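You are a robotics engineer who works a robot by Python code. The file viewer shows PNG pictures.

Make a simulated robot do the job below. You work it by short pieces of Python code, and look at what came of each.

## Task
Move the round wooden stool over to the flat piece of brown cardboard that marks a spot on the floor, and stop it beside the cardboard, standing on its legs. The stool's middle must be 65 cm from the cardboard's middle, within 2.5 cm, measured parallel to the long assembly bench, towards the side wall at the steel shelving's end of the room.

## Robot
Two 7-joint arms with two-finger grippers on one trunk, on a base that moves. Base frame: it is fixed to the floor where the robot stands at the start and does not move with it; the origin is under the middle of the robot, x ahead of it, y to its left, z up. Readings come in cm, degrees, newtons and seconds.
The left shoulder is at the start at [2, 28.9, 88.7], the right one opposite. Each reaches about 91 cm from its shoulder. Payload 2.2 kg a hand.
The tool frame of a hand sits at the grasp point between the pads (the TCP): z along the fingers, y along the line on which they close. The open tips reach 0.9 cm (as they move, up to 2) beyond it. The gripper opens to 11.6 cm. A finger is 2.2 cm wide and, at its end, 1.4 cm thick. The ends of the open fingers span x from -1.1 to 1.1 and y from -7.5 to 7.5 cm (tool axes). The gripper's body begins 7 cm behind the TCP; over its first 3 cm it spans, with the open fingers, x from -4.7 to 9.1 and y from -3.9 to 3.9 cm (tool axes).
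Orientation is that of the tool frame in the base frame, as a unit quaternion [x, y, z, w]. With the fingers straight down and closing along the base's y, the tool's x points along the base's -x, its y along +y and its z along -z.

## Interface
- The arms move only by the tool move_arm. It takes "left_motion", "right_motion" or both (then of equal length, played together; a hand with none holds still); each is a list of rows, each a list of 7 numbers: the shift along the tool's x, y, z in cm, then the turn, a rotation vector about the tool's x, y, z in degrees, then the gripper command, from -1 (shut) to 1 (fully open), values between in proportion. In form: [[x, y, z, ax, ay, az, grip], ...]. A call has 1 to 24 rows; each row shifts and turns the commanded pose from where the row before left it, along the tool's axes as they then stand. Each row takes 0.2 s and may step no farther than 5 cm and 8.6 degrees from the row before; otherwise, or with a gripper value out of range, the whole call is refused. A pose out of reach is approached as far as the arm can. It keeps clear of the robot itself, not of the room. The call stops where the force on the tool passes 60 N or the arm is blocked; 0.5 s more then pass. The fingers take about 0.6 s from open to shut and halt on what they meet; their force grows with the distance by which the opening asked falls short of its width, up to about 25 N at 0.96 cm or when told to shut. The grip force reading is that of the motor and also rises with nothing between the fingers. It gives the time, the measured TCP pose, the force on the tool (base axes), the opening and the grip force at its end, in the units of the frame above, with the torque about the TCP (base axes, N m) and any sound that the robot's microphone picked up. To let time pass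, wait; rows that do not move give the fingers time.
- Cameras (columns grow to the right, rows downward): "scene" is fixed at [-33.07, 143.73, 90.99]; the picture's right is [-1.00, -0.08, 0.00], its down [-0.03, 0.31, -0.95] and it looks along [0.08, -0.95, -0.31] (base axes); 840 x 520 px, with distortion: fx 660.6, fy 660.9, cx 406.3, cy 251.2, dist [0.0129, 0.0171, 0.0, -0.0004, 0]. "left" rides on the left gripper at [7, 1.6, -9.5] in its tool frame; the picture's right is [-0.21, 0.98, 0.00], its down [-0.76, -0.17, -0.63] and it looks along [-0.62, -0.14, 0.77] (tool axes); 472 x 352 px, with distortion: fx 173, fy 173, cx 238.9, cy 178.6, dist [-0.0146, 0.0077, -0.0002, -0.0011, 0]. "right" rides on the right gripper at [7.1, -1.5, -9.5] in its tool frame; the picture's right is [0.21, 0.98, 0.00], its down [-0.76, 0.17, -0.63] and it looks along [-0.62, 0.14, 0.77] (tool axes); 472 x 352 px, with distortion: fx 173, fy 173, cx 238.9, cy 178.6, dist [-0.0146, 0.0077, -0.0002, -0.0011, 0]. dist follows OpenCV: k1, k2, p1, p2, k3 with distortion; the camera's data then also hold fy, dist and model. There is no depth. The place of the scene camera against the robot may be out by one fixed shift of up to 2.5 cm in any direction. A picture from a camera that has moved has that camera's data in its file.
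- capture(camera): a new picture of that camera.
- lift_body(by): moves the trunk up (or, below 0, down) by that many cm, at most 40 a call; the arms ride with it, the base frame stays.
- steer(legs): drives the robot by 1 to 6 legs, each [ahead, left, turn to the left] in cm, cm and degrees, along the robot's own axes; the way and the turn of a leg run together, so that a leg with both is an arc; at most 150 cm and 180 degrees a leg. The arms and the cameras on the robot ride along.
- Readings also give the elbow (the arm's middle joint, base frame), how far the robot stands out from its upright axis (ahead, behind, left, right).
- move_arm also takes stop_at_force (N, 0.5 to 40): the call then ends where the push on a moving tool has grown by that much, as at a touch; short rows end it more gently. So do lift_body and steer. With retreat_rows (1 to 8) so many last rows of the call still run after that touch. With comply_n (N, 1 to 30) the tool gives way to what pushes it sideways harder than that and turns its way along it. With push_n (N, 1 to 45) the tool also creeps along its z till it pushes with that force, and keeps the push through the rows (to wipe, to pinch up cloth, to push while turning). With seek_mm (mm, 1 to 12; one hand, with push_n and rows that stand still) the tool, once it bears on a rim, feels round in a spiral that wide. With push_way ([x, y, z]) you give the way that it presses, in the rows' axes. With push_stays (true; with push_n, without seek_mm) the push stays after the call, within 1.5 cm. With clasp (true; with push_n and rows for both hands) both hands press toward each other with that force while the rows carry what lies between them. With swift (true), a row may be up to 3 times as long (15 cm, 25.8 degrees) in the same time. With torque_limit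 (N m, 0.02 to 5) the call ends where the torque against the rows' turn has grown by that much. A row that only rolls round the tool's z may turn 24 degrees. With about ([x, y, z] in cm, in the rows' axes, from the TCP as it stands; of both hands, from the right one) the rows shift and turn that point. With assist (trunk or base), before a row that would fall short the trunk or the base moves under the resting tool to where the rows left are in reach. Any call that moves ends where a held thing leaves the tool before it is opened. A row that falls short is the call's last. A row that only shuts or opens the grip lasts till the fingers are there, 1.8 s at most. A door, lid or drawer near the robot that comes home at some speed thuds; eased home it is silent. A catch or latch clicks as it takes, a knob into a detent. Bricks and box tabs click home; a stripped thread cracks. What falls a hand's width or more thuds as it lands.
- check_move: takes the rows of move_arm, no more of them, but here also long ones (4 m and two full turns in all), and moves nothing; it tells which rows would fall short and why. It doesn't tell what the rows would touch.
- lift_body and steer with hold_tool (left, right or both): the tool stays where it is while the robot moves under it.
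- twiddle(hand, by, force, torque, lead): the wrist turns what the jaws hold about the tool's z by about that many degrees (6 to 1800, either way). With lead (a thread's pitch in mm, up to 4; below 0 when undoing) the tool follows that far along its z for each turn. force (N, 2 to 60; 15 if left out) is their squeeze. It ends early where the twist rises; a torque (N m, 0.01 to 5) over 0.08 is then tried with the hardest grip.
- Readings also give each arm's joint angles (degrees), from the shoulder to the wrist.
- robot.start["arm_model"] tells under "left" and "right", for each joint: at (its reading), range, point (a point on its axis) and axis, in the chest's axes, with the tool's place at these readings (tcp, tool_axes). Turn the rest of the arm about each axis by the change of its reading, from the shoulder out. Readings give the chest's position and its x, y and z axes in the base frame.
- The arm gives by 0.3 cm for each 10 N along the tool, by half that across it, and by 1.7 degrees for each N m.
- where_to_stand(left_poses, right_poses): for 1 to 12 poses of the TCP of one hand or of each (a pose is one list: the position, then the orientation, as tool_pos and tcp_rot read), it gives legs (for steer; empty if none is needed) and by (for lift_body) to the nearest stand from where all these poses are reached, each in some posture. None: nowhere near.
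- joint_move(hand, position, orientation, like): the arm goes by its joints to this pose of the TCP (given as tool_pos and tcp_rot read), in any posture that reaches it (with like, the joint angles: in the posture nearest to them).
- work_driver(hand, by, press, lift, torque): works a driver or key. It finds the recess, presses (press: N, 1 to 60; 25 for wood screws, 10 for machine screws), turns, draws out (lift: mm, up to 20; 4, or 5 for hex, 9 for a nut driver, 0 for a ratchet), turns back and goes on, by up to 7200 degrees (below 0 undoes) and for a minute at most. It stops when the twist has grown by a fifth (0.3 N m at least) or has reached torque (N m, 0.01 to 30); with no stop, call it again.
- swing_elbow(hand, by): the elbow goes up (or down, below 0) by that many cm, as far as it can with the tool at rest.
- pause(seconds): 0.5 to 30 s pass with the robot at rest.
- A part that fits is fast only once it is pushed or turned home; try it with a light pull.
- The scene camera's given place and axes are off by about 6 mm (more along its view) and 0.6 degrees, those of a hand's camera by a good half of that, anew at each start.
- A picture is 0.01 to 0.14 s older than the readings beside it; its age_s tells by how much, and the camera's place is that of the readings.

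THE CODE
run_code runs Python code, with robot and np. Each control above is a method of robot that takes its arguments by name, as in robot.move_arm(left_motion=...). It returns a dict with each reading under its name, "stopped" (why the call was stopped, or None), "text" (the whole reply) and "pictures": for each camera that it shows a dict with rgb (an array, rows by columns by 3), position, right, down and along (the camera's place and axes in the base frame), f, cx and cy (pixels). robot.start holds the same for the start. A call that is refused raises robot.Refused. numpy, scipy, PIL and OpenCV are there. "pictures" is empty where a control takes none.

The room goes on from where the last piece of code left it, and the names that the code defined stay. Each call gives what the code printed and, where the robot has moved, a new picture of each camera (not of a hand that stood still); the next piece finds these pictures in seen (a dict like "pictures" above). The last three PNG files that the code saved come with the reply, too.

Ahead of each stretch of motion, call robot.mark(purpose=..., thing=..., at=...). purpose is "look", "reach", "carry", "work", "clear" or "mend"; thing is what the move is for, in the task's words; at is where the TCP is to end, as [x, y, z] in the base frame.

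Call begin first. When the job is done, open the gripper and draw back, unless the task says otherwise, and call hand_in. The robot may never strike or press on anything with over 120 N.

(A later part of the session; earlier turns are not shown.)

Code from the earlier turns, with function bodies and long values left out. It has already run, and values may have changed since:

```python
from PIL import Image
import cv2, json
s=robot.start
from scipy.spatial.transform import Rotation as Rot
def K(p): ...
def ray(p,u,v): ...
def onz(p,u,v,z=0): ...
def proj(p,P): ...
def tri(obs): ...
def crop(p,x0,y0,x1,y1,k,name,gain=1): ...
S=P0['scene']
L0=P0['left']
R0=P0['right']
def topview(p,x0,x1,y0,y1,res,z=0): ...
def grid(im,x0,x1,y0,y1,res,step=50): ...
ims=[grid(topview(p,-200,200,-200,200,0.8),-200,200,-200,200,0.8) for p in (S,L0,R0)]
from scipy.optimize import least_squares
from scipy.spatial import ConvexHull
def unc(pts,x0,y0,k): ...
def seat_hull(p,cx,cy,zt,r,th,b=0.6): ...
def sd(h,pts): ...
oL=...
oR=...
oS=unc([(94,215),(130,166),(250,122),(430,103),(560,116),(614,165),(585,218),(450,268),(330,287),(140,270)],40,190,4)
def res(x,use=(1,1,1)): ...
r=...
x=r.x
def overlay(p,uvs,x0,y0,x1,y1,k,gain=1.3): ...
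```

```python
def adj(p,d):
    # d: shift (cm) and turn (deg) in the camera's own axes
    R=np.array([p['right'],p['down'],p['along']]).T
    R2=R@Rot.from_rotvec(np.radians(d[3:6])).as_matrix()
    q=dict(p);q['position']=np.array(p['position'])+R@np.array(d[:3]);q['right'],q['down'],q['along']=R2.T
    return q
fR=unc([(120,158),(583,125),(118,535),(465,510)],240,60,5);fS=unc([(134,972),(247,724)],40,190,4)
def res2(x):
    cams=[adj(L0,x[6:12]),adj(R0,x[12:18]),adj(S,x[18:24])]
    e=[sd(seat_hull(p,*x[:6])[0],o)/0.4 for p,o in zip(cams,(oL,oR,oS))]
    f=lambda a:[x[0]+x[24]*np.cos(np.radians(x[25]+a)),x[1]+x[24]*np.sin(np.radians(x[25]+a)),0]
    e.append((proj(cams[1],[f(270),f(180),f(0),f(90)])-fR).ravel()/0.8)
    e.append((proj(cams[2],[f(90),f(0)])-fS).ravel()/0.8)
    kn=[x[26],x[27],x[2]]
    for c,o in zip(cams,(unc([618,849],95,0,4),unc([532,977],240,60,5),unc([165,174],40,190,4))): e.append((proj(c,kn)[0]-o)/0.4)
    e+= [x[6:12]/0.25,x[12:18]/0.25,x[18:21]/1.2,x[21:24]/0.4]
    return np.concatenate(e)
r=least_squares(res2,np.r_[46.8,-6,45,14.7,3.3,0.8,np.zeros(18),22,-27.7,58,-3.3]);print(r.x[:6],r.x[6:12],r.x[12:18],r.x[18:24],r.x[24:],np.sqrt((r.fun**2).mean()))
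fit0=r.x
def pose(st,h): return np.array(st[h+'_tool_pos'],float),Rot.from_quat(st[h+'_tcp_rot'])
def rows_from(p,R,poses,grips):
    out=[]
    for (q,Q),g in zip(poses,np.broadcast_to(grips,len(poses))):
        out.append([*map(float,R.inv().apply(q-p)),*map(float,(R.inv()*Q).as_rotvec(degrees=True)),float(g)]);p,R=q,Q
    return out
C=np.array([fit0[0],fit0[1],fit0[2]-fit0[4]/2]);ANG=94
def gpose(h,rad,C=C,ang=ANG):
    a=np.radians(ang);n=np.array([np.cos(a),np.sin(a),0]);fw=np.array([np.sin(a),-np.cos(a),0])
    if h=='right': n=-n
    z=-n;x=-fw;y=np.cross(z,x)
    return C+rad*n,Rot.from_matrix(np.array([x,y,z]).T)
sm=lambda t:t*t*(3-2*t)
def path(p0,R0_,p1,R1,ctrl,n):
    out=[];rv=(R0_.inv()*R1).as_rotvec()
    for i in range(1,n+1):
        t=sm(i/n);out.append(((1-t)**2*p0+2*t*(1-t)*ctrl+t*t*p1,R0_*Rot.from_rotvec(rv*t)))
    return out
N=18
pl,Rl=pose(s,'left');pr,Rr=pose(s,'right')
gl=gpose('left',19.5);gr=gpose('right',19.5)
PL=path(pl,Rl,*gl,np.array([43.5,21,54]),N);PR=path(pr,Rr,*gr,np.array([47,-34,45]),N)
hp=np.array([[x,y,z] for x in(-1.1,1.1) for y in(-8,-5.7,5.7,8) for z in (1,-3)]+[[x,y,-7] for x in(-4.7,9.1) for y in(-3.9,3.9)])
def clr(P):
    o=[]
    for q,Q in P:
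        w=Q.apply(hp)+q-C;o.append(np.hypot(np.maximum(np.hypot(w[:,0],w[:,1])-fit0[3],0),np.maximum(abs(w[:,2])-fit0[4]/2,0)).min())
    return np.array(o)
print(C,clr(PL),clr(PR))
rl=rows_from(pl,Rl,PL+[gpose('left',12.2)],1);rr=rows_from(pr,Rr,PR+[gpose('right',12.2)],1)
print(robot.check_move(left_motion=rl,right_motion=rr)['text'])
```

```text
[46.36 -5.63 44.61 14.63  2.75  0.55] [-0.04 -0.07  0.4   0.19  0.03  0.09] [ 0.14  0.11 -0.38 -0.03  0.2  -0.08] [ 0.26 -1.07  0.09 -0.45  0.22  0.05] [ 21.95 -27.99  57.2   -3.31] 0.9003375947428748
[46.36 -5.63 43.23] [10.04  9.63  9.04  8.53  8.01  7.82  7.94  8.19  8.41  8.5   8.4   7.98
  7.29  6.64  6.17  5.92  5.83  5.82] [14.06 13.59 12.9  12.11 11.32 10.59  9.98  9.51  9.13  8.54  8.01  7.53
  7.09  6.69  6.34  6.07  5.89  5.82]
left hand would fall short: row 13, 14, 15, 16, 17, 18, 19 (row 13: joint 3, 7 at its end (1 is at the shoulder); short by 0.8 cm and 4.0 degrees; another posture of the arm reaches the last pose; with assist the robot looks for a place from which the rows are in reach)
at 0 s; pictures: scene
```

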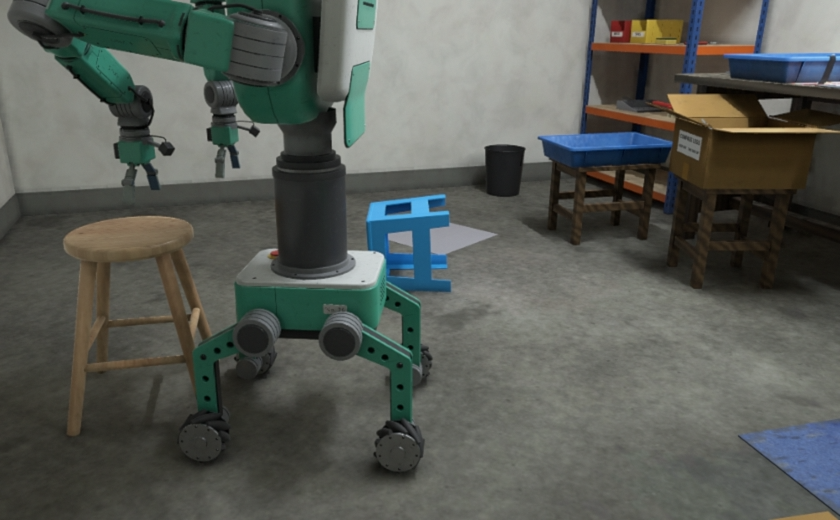

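```python
AM=s['arm_model']
def fk(h,q,st=s,full=False):
    m=AM[h];R=np.eye(3);t=np.zeros(3);pts=[]
    for a,p,q0,qi in zip(m['axis'],m['point'],m['at'],q):
        a=np.array(a);a=a/np.linalg.norm(a);p=np.array(p);pts.append(R@p+t)
        Ri=Rot.from_rotvec(a*np.radians(qi-q0)).as_matrix();t=t+R@(p-Ri@p);R=R@Ri
    Cx=np.array(st['chest axes']).T;c=np.array(st['chest position'])
    P=Cx@(R@np.array(m['tcp'])+t)+c;Q=Rot.from_matrix(Cx@R@np.array(m['tool_axes']).T)
    return (P,Q,np.array(pts)@Cx.T+c) if full else (P,Q)
def ik(h,P,Q,q0,st=s,w=0.003):
    lo,hi=np.array(AM[h]['range']).T
    def f(q):
        p,R=fk(h,q,st);return np.r_[p-P,(R.inv()*Q).as_rotvec(degrees=True)*0.5,w*(q-q0)]
    r=least_squares(f,np.clip(q0,lo+.1,hi-.1),bounds=(lo,hi));return r.x,np.abs(r.fun[:6]).max()
for h,PP in(('left',PL),('right',PR)):
    q=np.array(s[h+'_joint angles'])
    for P,Q in PP[1::2]:
        q,e=ik(h,P,Q,q);print(h,q,round(e,2),fk(h,q,full=True)[2][3])
rng=np.random.default_rng(0)
lo,hi=np.array(AM['left']['range']).T
for i in range(14):
    q,e=ik('left',*gl,rng.uniform(lo,hi))
    if e<0.1: print(q,fk('left',q,full=True)[2][3])
```

```text
left [102.43   4.56  56.24 102.35  96.44  52.83 -87.77] 0.0 [38.08 29.16 94.97]
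left [101.73  14.66  54.59 108.58  90.73  44.65 -89.31] 0.0 [37.55 35.61 94.33]
left [ 98.73  28.08  52.97 112.74  86.88  33.59 -97.26] 0.0 [35.26 43.79 92.01]
left [  89.09   42.15   57.76  111.41   96.73   24.75 -121.53] 0.0 [30.8  51.33 86.69]
left [  65.94   51.74   79.28  104.41  120.08   27.35 -159.19] 0.0 [24.62 55.54 78.11]
left [  21.83   42.21  134.74   93.69  111.58   51.83 -172.  ] 0.01 [14.7  51.68 63.22]
left [  14.19   33.26  147.     89.6   109.06   58.38 -172.  ] 2.67 [12.31 47.41 59.04]
left [  13.6    30.71  147.     87.31  111.94   57.46 -172.  ] 4.88 [12.19 45.99 58.16]
left [  13.41   29.63  147.     86.38  112.95   57.19 -172.  ] 5.69 [12.16 45.38 57.82]
right [128.64  15.35  -6.3  131.5   24.7    3.57 -40.67] 0.0 [ 31.36 -38.82 108.23]
right [125.67  22.54  -4.65 124.08  22.25  -3.88 -43.53] 0.0 [ 31.12 -43.04 105.81]
right [119.56  31.36   0.11 113.    20.56 -15.5  -47.57] 0.0 [ 30.65 -47.79 101.42]
right [109.22  38.3    8.68  99.39  21.44 -30.31 -52.47] 0.0 [ 30.33 -51.04  95.38]
right [ 95.81  40.41  18.76  84.52  25.46 -47.03 -57.35] 0.0 [ 30.59 -51.68  88.72]
right [ 82.62  38.15  27.38  69.66  30.57 -63.58 -60.25] 0.0 [ 30.98 -50.21  82.25]
right [ 71.81  33.9   33.77  56.16  35.08 -77.59 -60.73] 0.0 [ 30.88 -47.71  76.6 ]
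right [ 64.47  29.8   37.92  45.75  38.32 -87.27 -59.77] 0.0 [ 30.36 -45.27  72.55]
right [ 61.68  27.97  39.45  41.43  39.58 -90.93 -59.05] 0.0 [ 30.04 -44.17  70.98]
[  70.02   22.82   29.07   66.81 -119.44   74.08  102.67] [33.22 41.57 74.57]
[  67.36   26.53   37.28   66.83 -127.15   70.07  105.4 ] [31.95 43.42 73.65]
[ 28.56  34.61 116.52  66.8  -21.76 -59.75 -35.25] [18.39 47.24 61.77]
[ 74.39   8.59   3.82  66.85 -95.43  89.33  97.8 ] [35.93 34.09 76.11]
[ 68.85  24.58  32.81  66.8   57.04 -72.19 -76.15] [32.66 42.45 74.16]
[ 73.35  14.85  14.19  66.81  74.65 -82.63 -80.95] [35.1  37.44 75.76]
[  53.1    35.68   69.4    66.84 -157.17   59.94  119.71] [26.43 47.71 69.15]
[ 31.57  35.69 110.51  66.85 164.    58.78 141.6 ] [19.38 47.72 62.74]
at 0 s; pictures: none, as the robot has not moved
```

```python
C=np.array([46.5,-5.7,43.2])
gl=gpose('left',19.5,C);gr=gpose('right',19.5,C)
q0=np.array(s['left_joint angles']);q1,e=ik('left',*gl,np.array([69,24,32,67,58,-72,-76.]))
print(q1,e)
for bump in (0,10,20):
    PL=[]
    for i in range(1,N+1):
        t=sm(i/N);q=q0+(q1-q0)*t+4*t*(1-t)*bump*np.array([0.3,0.6,0,1,0,0,0]);PL.append(fk('left',q))
    # blend out the model's small offset at the start
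    d0=pl-fk('left',q0)[0]
    PL=[(p+d0*(1-sm((i+1)/N)),Q) for i,(p,Q) in enumerate(PL)];PL[-1]=gl
    PR=path(pr,Rr,*gr,np.array([47,-34,45]),N)
    rl=rows_from(pl,Rl,PL+[gpose('left',12.2,C)],1);rr=rows_from(pr,Rr,PR+[gpose('right',12.2,C)],1)
    print(bump,clr(PL),np.linalg.norm(np.array(rl)[:,3:6],axis=1).max());print(np.array([p for p,_ in PL[1::2]]).T)
    print(robot.check_move(left_motion=rl,right_motion=rr)['text'])
```

```text
[ 69.    24.05  32.12  66.43  57.77 -72.61 -76.18] 2.2254618588215262e-05
0 [9.79 8.68 7.03 5.02 2.85 0.67 0.   0.   0.   0.   0.   1.58 3.13 3.96
 4.34 4.8  5.51 5.82] 7.885399902109988
[[41.1  44.02 47.95 51.46 52.98 51.93 49.15 46.34 45.14]
 [-2.18 -3.57 -4.38 -3.44 -0.47  3.9   8.57 12.27 13.75]
 [54.83 52.58 49.98 47.67 45.82 44.46 43.62 43.27 43.2 ]]
every row is in reach
10 [9.85 8.91 7.51 5.82 3.99 2.16 0.43 0.   0.   0.   0.   0.79 2.05 2.84
 3.83 4.83 5.56 5.82] 8.234220623854648
[[40.69 42.48 45.04 47.75 49.56 49.59 48.   46.04 45.14]
 [-1.67 -2.03 -2.11 -1.07  1.62  5.51  9.54 12.58 13.75]
 [55.05 53.35 51.48 49.79 48.14 46.39 44.75 43.61 43.2 ]]
every row is in reach
20 [9.91 9.14 8.   6.63 5.2  3.82 2.54 1.35 0.18 0.   0.   0.   0.14 1.77
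 3.43 4.72 5.54 5.82] 8.78851120830058
[[40.26 40.84 41.85 43.64 45.82 47.1  46.83 45.74 45.14]
 [-1.15 -0.53 -0.03  0.92  3.23  6.8  10.39 12.87 13.75]
 [55.27 54.2  53.25 52.47 51.12 48.76 46.03 43.96 43.2 ]]
every row is in reach
at 0 s; pictures: scene
```

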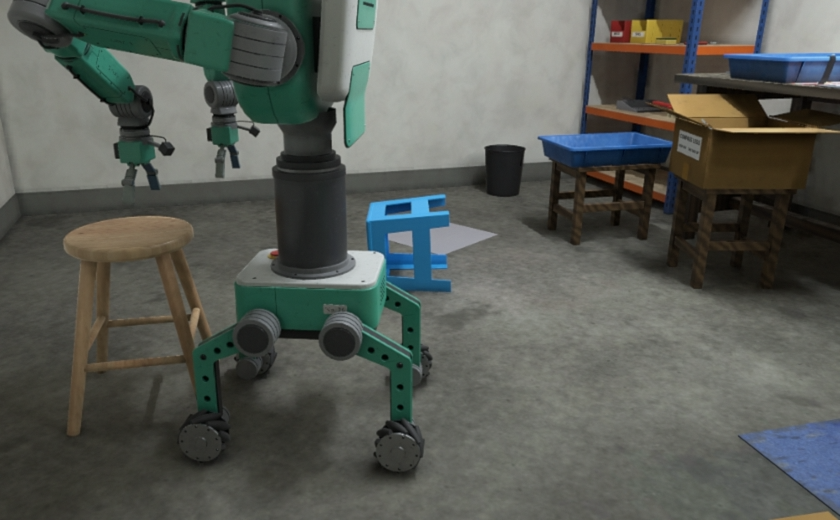

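```python
N=20
base=path(pl,Rl,*gl,np.array([46,21,55]),N)
PL=[]
for i in range(1,N+1):
    t=sm(i/N);q=q0+(q1-q0)*t;P=base[i-1][0]
    r=least_squares(lambda a:np.r_[fk('left',np.r_[a,q[4:]])[0]+d0*(1-t)-P,np.array([.01,.01,.05,.01])*(a-q[:4])],q[:4])
    qq=np.r_[r.x,q[4:]];PL.append((P,fk('left',qq)[1]))
    if i%2==0: print(qq,PL[-1][1].as_matrix()[:,2])
PL[-1]=gl
PR=path(pr,Rr,*gr,np.array([46,-33,45]),N)
rl=rows_from(pl,Rl,PL+[gpose('left',12.2,C)],1);rr=rows_from(pr,Rr,PR+[gpose('right',12.2,C)],1)
print(clr(PL),clr(PR),np.linalg.norm(np.array(rl)[:,3:6],axis=1).max())
print(robot.check_move(left_motion=rl,right_motion=rr)['text'])
```

```text
[103.06   4.45  56.2  102.43  97.46  52.4  -86.99] [-0.   -0.06 -1.  ]
[102.91  13.85  54.02 107.65  94.35  42.62 -86.14] [-0.01 -0.22 -0.98]
[100.88  26.71  50.94 112.28  89.78  28.22 -84.9 ] [ 0.02 -0.45 -0.89]
[ 96.6   38.34  47.5  113.9   84.23  10.73 -83.38] [ 0.12 -0.66 -0.74]
[ 91.04  44.35  43.94 111.37  78.19  -8.31 -81.74] [ 0.25 -0.8  -0.55]
[ 85.24  43.93  40.42 104.53  72.14 -27.34 -80.09] [ 0.31 -0.87 -0.37]
[ 79.7   38.93  37.21  94.05  66.59 -44.83 -78.58] [ 0.3  -0.93 -0.21]
[ 74.66  32.14  34.57  81.76  62.02 -59.24 -77.33] [ 0.21 -0.97 -0.09]
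[ 70.66  26.38  32.78  71.01  58.91 -69.01 -76.49] [ 0.11 -0.99 -0.02]
[ 69.    24.05  32.12  66.43  57.77 -72.61 -76.18] [ 0.07 -1.   -0.  ]
[10.07  9.69  9.1   8.51  8.01  7.56  7.34  7.3   7.2   7.07  6.93  6.82
  6.67  6.36  5.96  5.71  5.63  5.68  5.78  5.82] [14.12 13.71 13.11 12.39 11.63 10.89 10.22  9.66  9.22  8.77  8.22  7.75
  7.34  6.98  6.67  6.39  6.16  5.98  5.86  5.82] 9.34468690887013
every row is in reach
at 0 s; pictures: scene
```

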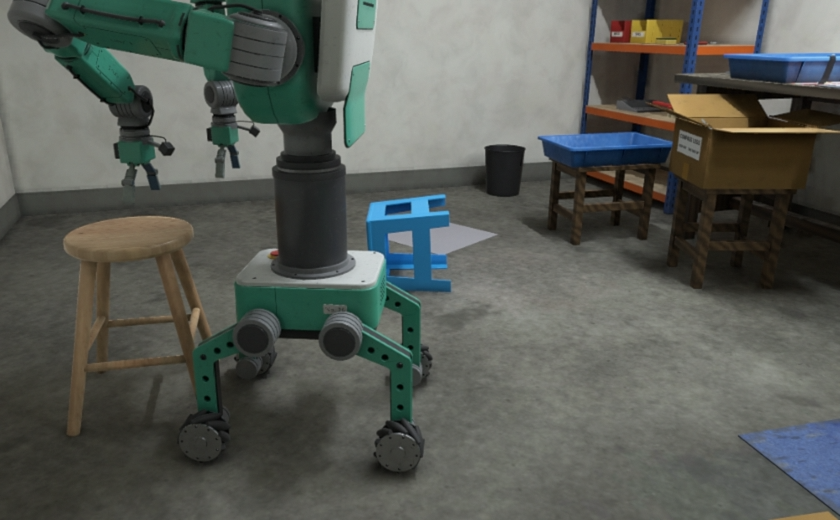

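```python
N=23
base=path(pl,Rl,*gl,np.array([46,21,55]),N)
PL=[]
for i in range(1,N+1):
    t=sm(i/N);q=q0+(q1-q0)*t;P=base[i-1][0]
    r=least_squares(lambda a:np.r_[fk('left',np.r_[a,q[4:]])[0]+d0*(1-t)-P,np.array([.01,.01,.05,.01])*(a-q[:4])],q[:4])
    PL.append((P,fk('left',np.r_[r.x,q[4:]])[1]))
PL[-1]=gl
PR=path(pr,Rr,*gr,np.array([46,-33,45]),N)
rl=rows_from(pl,Rl,PL+[gpose('left',12.2,C)],1);rr=rows_from(pr,Rr,PR+[gpose('right',12.2,C)],1)
ck=robot.check_move(left_motion=rl,right_motion=rr)['text'];print(ck,clr(PL).min())
if 'every row is in reach' in ck:
    robot.mark(purpose='reach',thing='round wooden stool',at=[float(v) for v in gl[0]])
    s1=robot.move_arm(left_motion=rl[:-1],right_motion=rr[:-1]);print(s1['text'])
```

```text
every row is in reach 5.639553428271578
time: 6.0
left_tool_pos: [45.07, 13.78, 43.42]
left_tcp_rot: [-0.025, 0.708, -0.706, 0.025]
left_contact_force: [-0.3, 0.1, 0.6]
left_wrist_torque: [0.02, -0.03, -0.05]
left_finger_gap: 11.44
left_finger_force: 0.1
left_joint angles: [67.6, 27.3, 38.2, 67.8, 51.9, -69.2, -74.5]
left_elbow: [32.04, 43.84, 73.68]
right_tool_pos: [47.79, -25.11, 43.4]
right_tcp_rot: [-0.025, 0.707, 0.707, -0.026]
right_contact_force: [0.3, -0.5, 0.6]
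right_wrist_torque: [-0.06, -0.02, -0.01]
right_finger_gap: 11.43
right_finger_force: 0.0
right_joint angles: [61.7, 29.5, 42.9, 43.1, 36.2, -89.5, -58.5]
right_elbow: [29.64, -44.92, 71.22]
left joints allow a turn about the tool's z of: [150.0, -250.0]
right joints allow a turn about the tool's z of: [240.0, -120.0]
trunk travel left (down, up): [-3.1, 45.9]
robot x, y, heading: [-0.24, -0.28, 0.2]
stands out: [54.8, 31.0, 51.9, 53.4]
chest position: [0.32, -0.07, 88.68]
chest axes: [[1.0, 0.0, -0.0042], [0.0, 1.0, 0.0006], [0.0042, -0.0006, 1.0]]
at 6 s; pictures: scene, right, left
```

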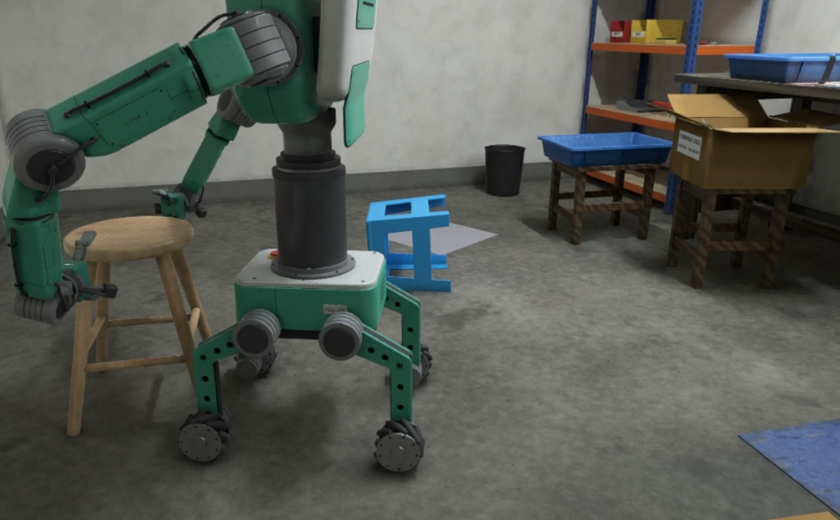

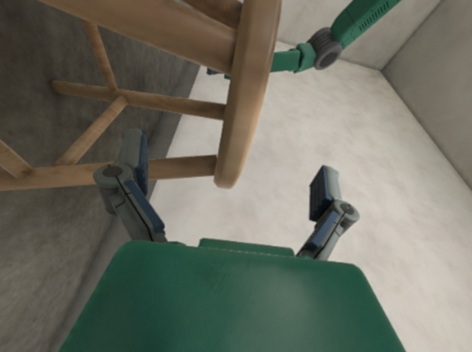

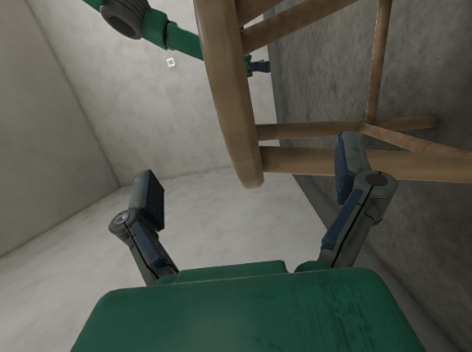

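```python
P1=dict(seen);L1=P1['left'];R1=P1['right']
x=[46.5,-5.7,44.7,14.65,3.0,0.6]
for p,h_,n in ((L1,'left','a'),(R1,'right','b')):
    a=np.linspace(0,2*np.pi,90)
    uv=np.vstack([proj(p,np.c_[x[0]+x[3]*np.cos(a),x[1]+x[3]*np.sin(a),np.full_like(a,z)]) for z in(x[2],x[2]-x[4])])
    g=gpose(h_,10.2,C)[0];uv=np.vstack([uv,proj(p,[g+[0,0,-dz] for dz in range(2,9)])])
    Image.fromarray(overlay(p,uv,100,0,400,240,4,1.1)).save(n+'.png')
```

```text
at 6 s; pictures: a.png, b.png
```

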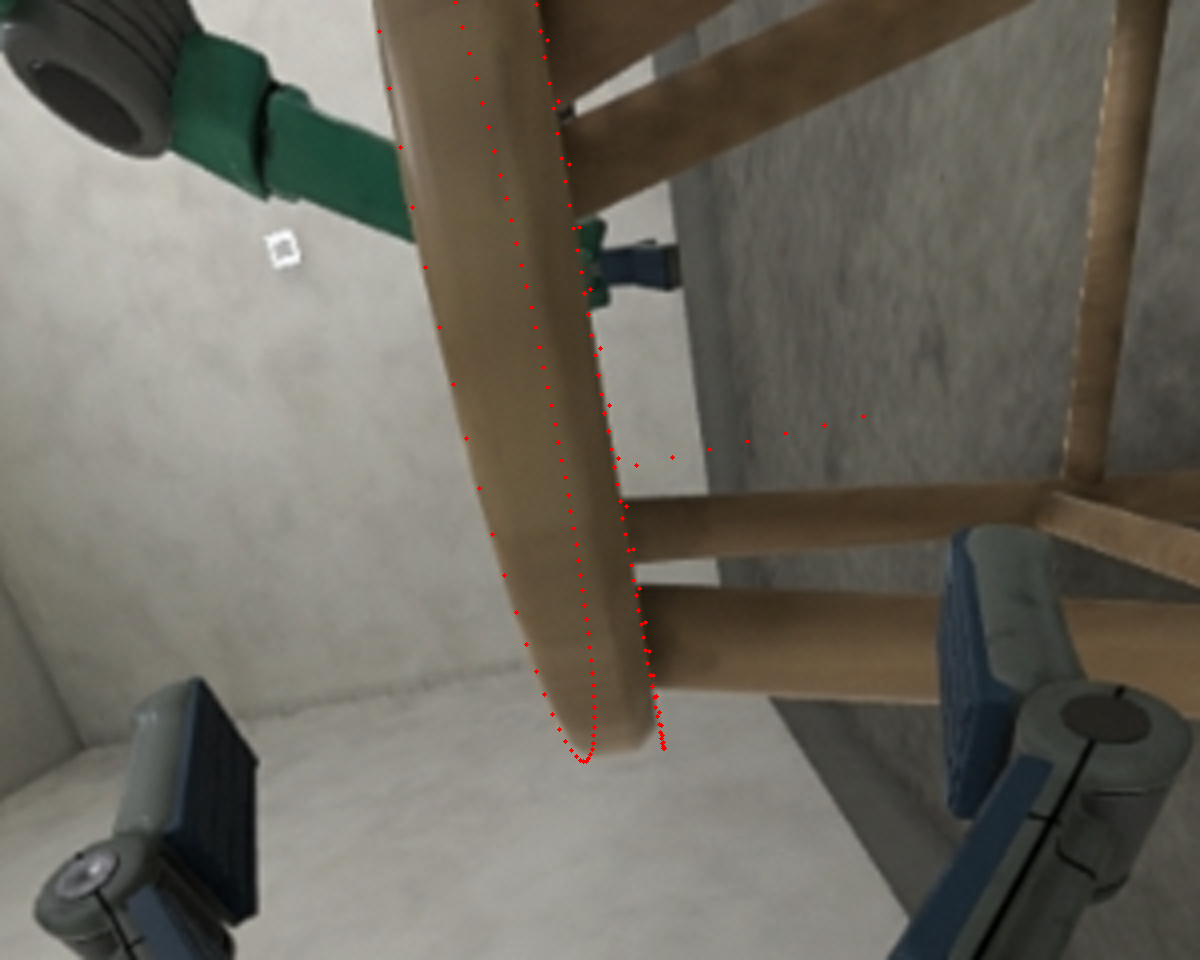

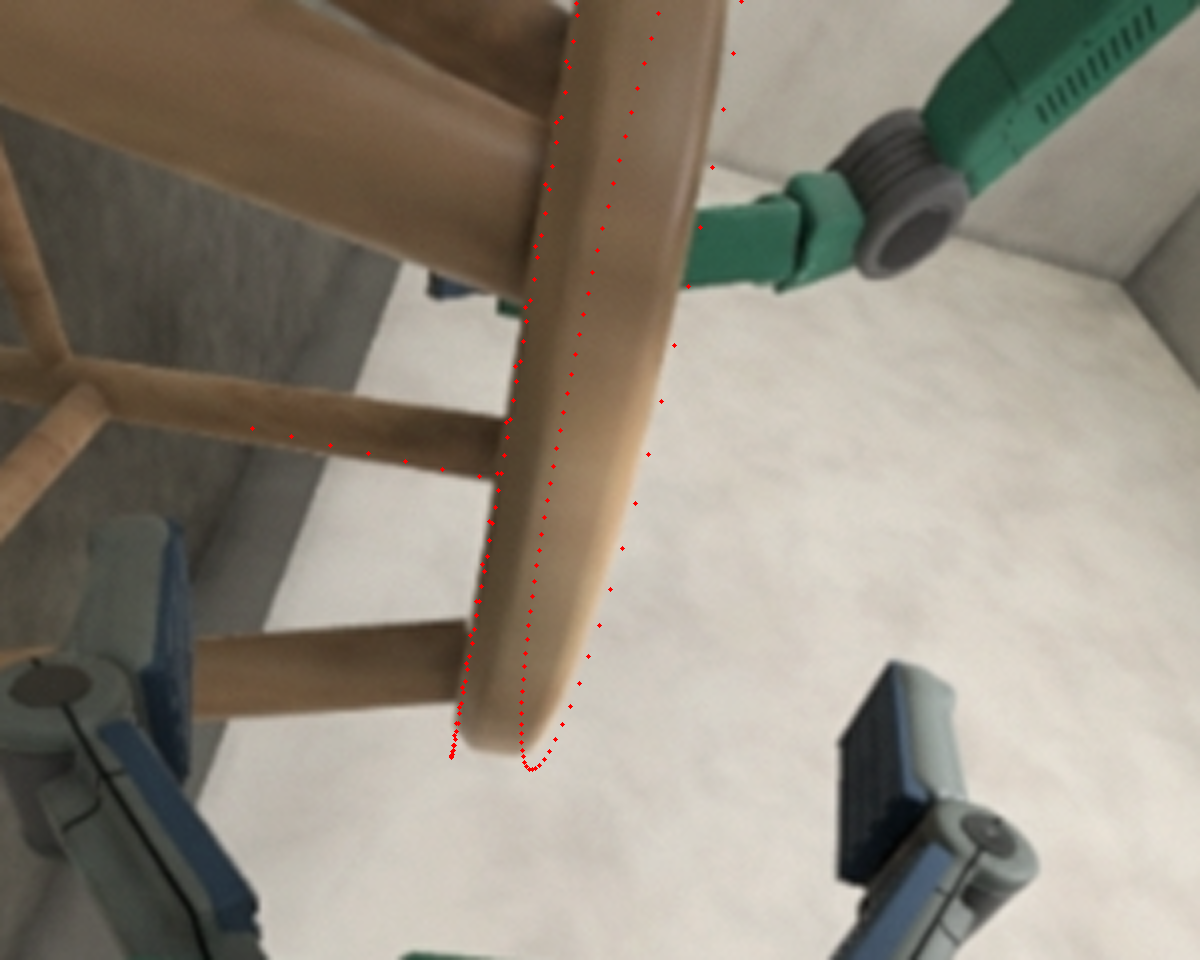

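```python
C=np.array([46.35,-5.6,43.2])
def line(st,h,goal,n,grips):
    p,R=pose(st,h);return rows_from(p,R,path(p,R,*goal,(p+goal[0])/2,n),grips)
gs=[0.9,0.75,0.6,0.45,0.3,0.15]
gl=gpose('left',12.2,C);gr=gpose('right',12.2,C)
rl=line(s1,'left',gl,6,gs)+[[0,0,0,0,0,0,-1]];rr=line(s1,'right',gr,6,gs)+[[0,0,0,0,0,0,-1]]
robot.mark(purpose='reach',thing='round wooden stool',at=[float(v) for v in gl[0]])
s2=robot.move_arm(left_motion=rl,right_motion=rr);print(s2['text'])
```

```text
time: 8.5
left_tool_pos: [45.54, 6.46, 43.32]
left_tcp_rot: [0.022, -0.703, 0.71, -0.024]
left_contact_force: [-1.8, -0.7, 6.5]
left_wrist_torque: [0.15, 0.05, -0.02]
left_finger_gap: 3.02
left_finger_force: 24.4
left_joint angles: [65.9, 20.9, 41.9, 66.6, 54.5, -64.0, -75.3]
left_elbow: [32.9, 40.01, 72.43]
right_tool_pos: [47.04, -17.63, 43.31]
right_tcp_rot: [-0.024, 0.704, 0.709, -0.022]
right_contact_force: [-1.9, -0.1, 4.8]
right_wrist_torque: [0.09, 0.04, 0.02]
right_finger_gap: 3.07
right_finger_force: 24.2
right_joint angles: [63.6, 27.0, 44.3, 52.6, 37.5, -79.4, -61.6]
right_elbow: [31.21, -43.39, 71.97]
left joints allow a turn about the tool's z of: [150.0, -250.0]
right joints allow a turn about the tool's z of: [240.0, -120.0]
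trunk travel left (down, up): [-3.1, 45.9]
robot x, y, heading: [-0.24, -0.28, 0.2]
stands out: [54.0, 31.0, 48.2, 51.4]
chest position: [0.28, -0.05, 88.63]
chest axes: [[1.0, 0.0, -0.0033], [0.0, 1.0, 0.0006], [0.0033, -0.0006, 1.0]]
at 9 s; pictures: scene, right, left
```

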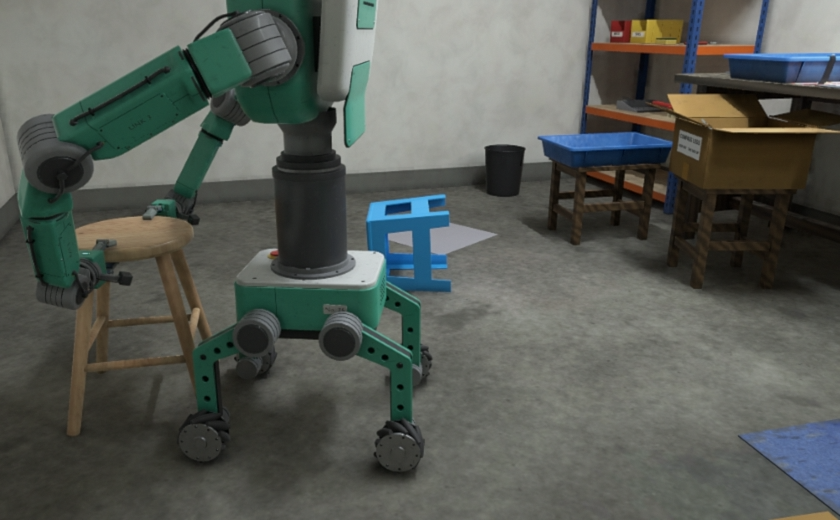

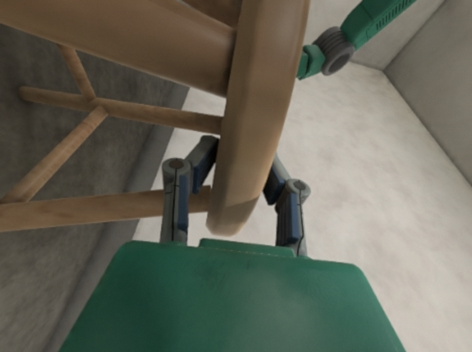

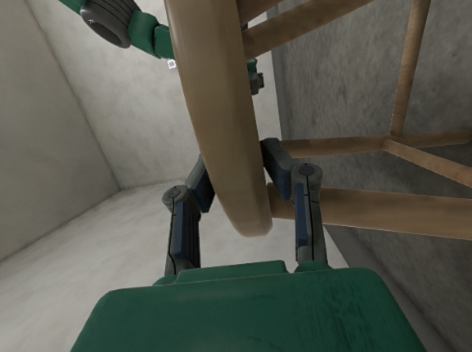

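```python
def both_rows(st,offs,grip=-1):
    out=[]
    for h in('left','right'):
        p,R=pose(st,h);out.append(rows_from(p,R,[(p+np.array(o),R) for o in offs],grip))
    return out
n=8;offs=[]
for i in range(1,n+1):
    t=sm(i/n);offs.append(2*t*(1-t)*np.array([0,0,6])+t*t*np.array([2.5,1.5,7]))
rl,rr=both_rows(s2,offs)
robot.mark(purpose='carry',thing='round wooden stool',at=[float(v) for v in pose(s2,'left')[0]+offs[-1]])
s3=robot.move_arm(left_motion=rl,right_motion=rr);print(s3['text'])
```

```text
time: 10.6
left_tool_pos: [47.98, 7.97, 49.9]
left_tcp_rot: [-0.026, 0.711, -0.702, 0.02]
left_contact_force: [0.1, -4.1, -17.4]
left_wrist_torque: [0.3, 0.15, 0.0]
left_finger_gap: 3.02
left_finger_force: 24.6
left_joint angles: [76.9, 25.9, 40.2, 77.8, 55.2, -59.9, -73.3]
left_elbow: [34.41, 42.91, 78.95]
right_tool_pos: [49.51, -16.07, 50.02]
right_tcp_rot: [-0.019, 0.711, 0.702, -0.023]
right_contact_force: [0.3, 3.9, -16.3]
right_wrist_torque: [-0.21, 0.0, -0.2]
right_finger_gap: 3.07
right_finger_force: 25.1
right_joint angles: [74.4, 31.2, 43.8, 66.2, 37.3, -71.6, -59.1]
right_elbow: [32.4, -45.9, 77.96]
left joints allow a turn about the tool's z of: [160.0, -250.0]
right joints allow a turn about the tool's z of: [240.0, -150.0]
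trunk travel left (down, up): [-3.1, 45.9]
robot x, y, heading: [-0.24, -0.28, 0.2]
stands out: [56.3, 31.0, 51.2, 54.0]
chest position: [0.82, -0.03, 88.44]
chest axes: [[1.0, 0.0, -0.0079], [0.0, 1.0, 0.0009], [0.0079, -0.0009, 1.0]]
at 11 s; pictures: scene, right, left
```

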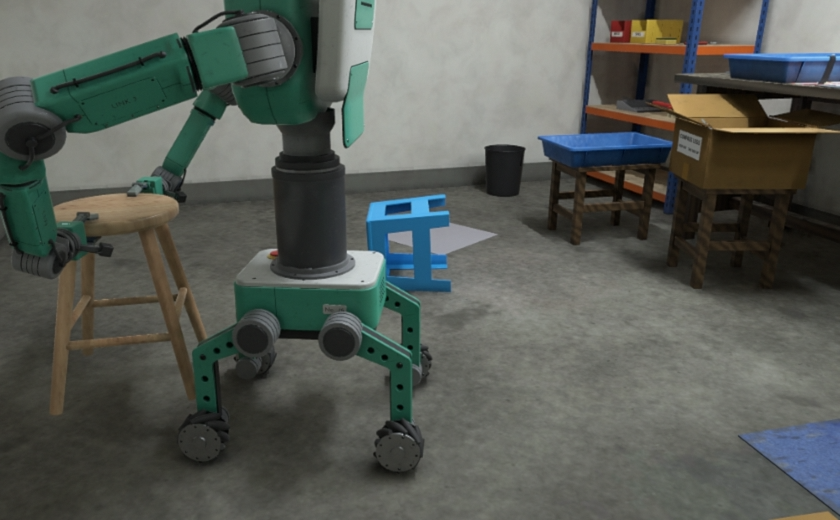

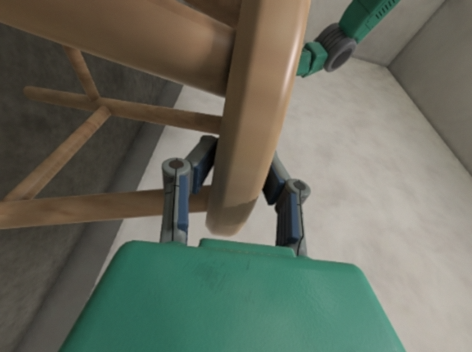

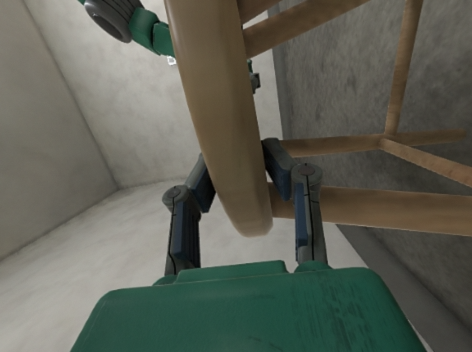

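```python
P3=dict(seen)
def moved(p,st,x,y,hd):
    x0,y0,h0=st['robot x, y, heading'];R=Rot.from_euler('z',hd-h0,degrees=True);q=dict(p)
    q['position']=R.apply(np.array(p['position'])-[x0,y0,0])+[x,y,0]
    for k in('right','down','along'):q[k]=R.apply(p[k])
    return q
a=np.radians(16);e1=np.array([np.cos(a),np.sin(a),0]);e2=np.array([-np.sin(a),np.cos(a),0]);c0=np.array([-107.5,27,0])
cs=[c0,c0+42*e1,c0+42*e1+36*e2,c0+36*e2]
edge=np.vstack([np.linspace(cs[i],cs[(i+1)%4],12) for i in range(4)])
T=np.mean(cs,0)+65*np.array([0.375,-0.927,0]);print(T)
rowsI=[]
for fin in(0,1):
    ims=[]
    for hd in(-160,-170,-180):
        xy=(T-Rot.from_euler('z',hd,degrees=True).apply([49,-4,0]))[:2] if fin else (0,0)
        ims.append(overlay(P3['left'],proj(moved(P3['left'],s3,*xy,hd),edge),222,0,472,240,2));print(hd,xy)
    rowsI.append(np.hstack(ims))
Image.fromarray(np.vstack(rowsI)).save('a.png')
crop(P3['scene'],340,180,510,310,6,'b.png')
```

```text
[-67.9  -10.16   0.  ]
-160 (0, 0)
-170 (0, 0)
-180 (0, 0)
-160 [-20.49   2.84]
-170 [-18.95  -5.59]
-180 [-18.9  -14.16]
at 11 s; pictures: a.png, b.png
```

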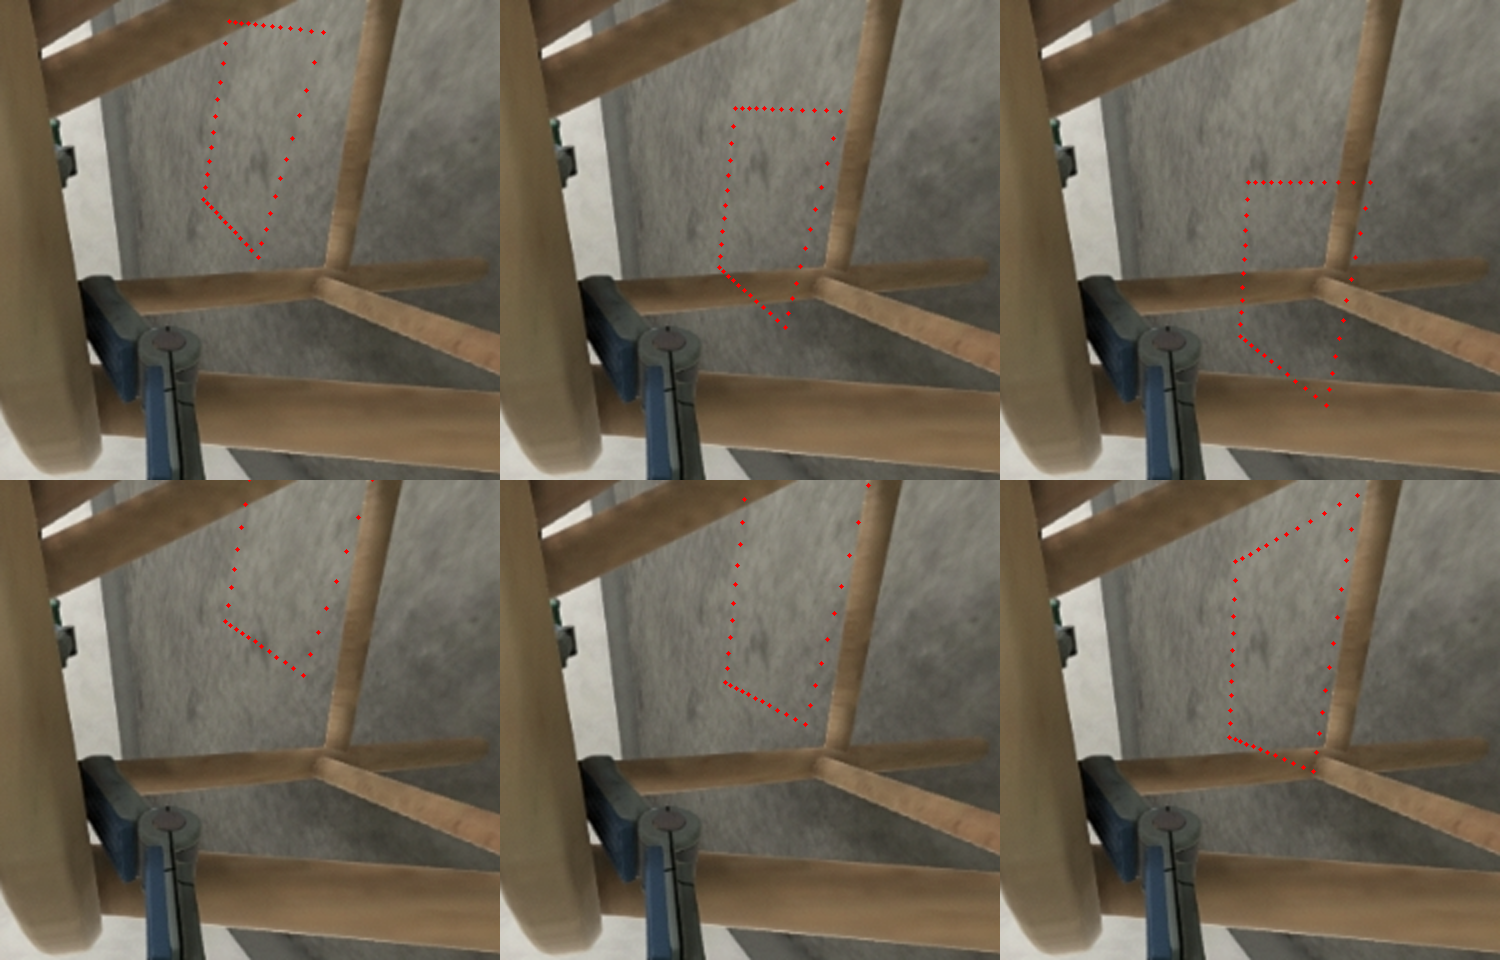

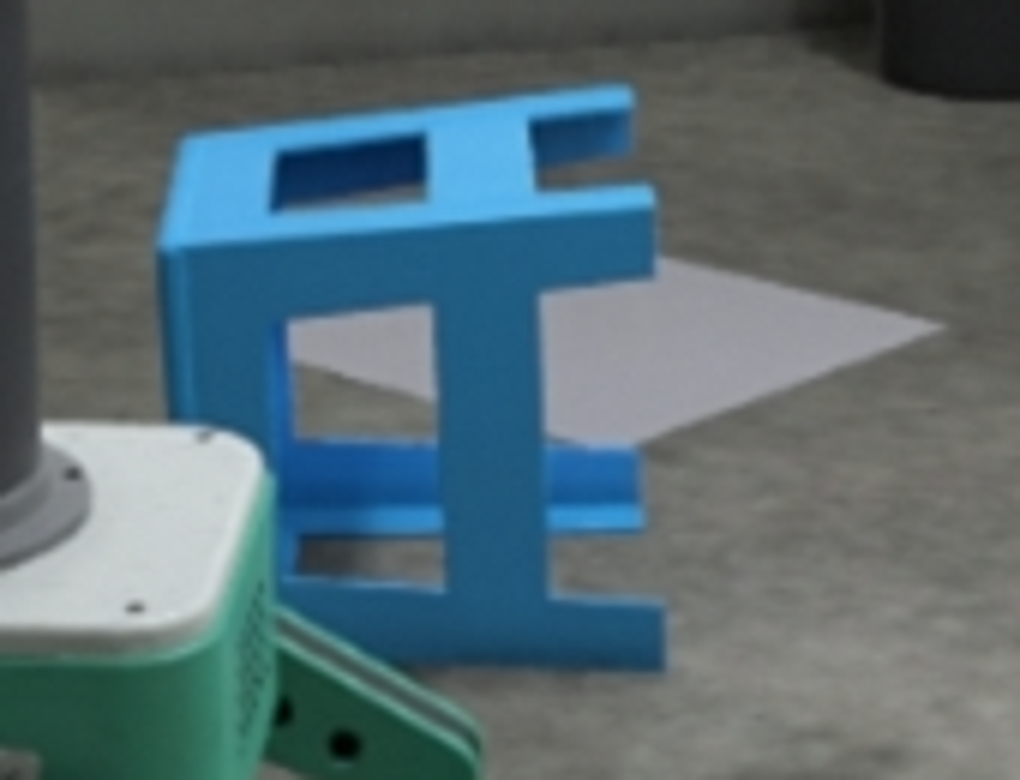

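```python
def after(st,P,x,y,hd):
    x0,y0,h0=st['robot x, y, heading'];return Rot.from_euler('z',hd-h0,degrees=True).apply(np.array(P)-[x0,y0,0])+[x,y,0]
robot.mark(purpose='carry',thing='round wooden stool',at=[float(v) for v in after(s3,s3['left_tool_pos'],-0.24,-0.28,-162)])
s4=robot.steer(legs=[[0,0,-162]]);print(s4['text'])
```

```text
time: 17.5
left_tool_pos: [-43.79, -21.5, 49.92]
left_tcp_rot: [0.699, 0.127, -0.124, -0.693]
left_contact_force: [-1.2, 3.1, -15.8]
left_wrist_torque: [-0.35, -0.16, 0.01]
left_finger_gap: 3.02
left_finger_force: 24.4
left_joint angles: [76.7, 25.9, 40.3, 77.7, 55.3, -60.1, -73.3]
left_elbow: [-20.5, -50.87, 78.62]
right_tool_pos: [-52.23, 1.22, 49.95]
right_tcp_rot: [0.702, 0.125, 0.124, 0.69]
right_contact_force: [1.6, -3.1, -17.4]
right_wrist_torque: [0.42, 0.14, -0.04]
right_finger_gap: 3.07
right_finger_force: 24.8
right_joint angles: [74.6, 31.2, 43.7, 66.3, 37.2, -71.6, -59.0]
right_elbow: [-44.27, 34.56, 77.85]
trunk travel left (down, up): [-3.0, 46.0]
robot x, y, heading: [-0.17, 0.25, -163.1]
stands out: [56.4, 29.8, 51.2, 54.1]
chest position: [-0.75, -0.02, 88.62]
chest axes: [[-0.9578, -0.2874, -0.008], [0.2874, -0.9578, 0.0013], [-0.008, -0.001, 1.0]]
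at 18 s; pictures: scene, right, left
```

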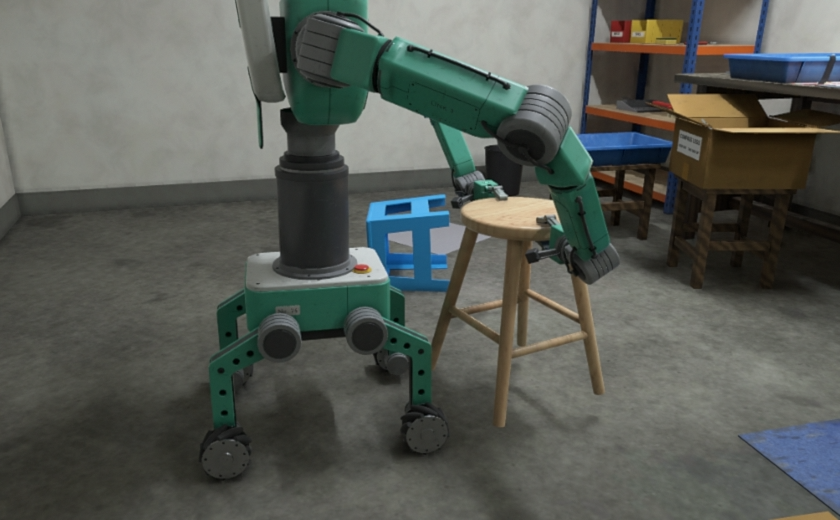

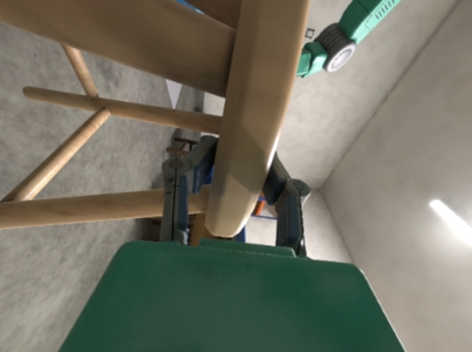

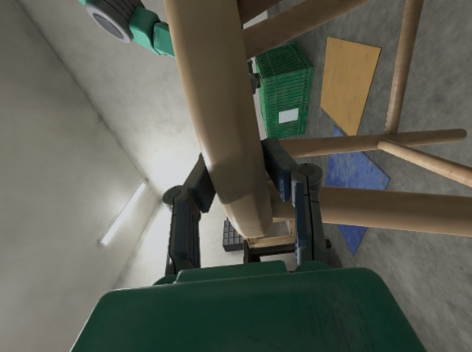

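```python
P4=dict(seen);L4=P4['left'];R4=P4['right'];S4=P4['scene']
crop(L4,300,20,420,210,6,'a.png',1.2)
for q in [(327,36.5),(381.5,47),(320,106),(354,144),(390,178)]: print(onz(L4,*q))
Image.fromarray(np.hstack([grid(topview(p,-180,-20,-40,120,0.25),-180,-20,-40,120,0.25,20) for p in (L4,S4)])).save('b.png')
crop(S4,660,40,840,130,8,'c.png',1.5)
```

```text
[-85.49  83.33   0.  ]
[-71.99  37.74   0.  ]
[-122.26   72.23    0.  ]
[-110.28   26.6     0.  ]
[-101.39    1.46    0.  ]
at 18 s; pictures: a.png, b.png, c.png
```

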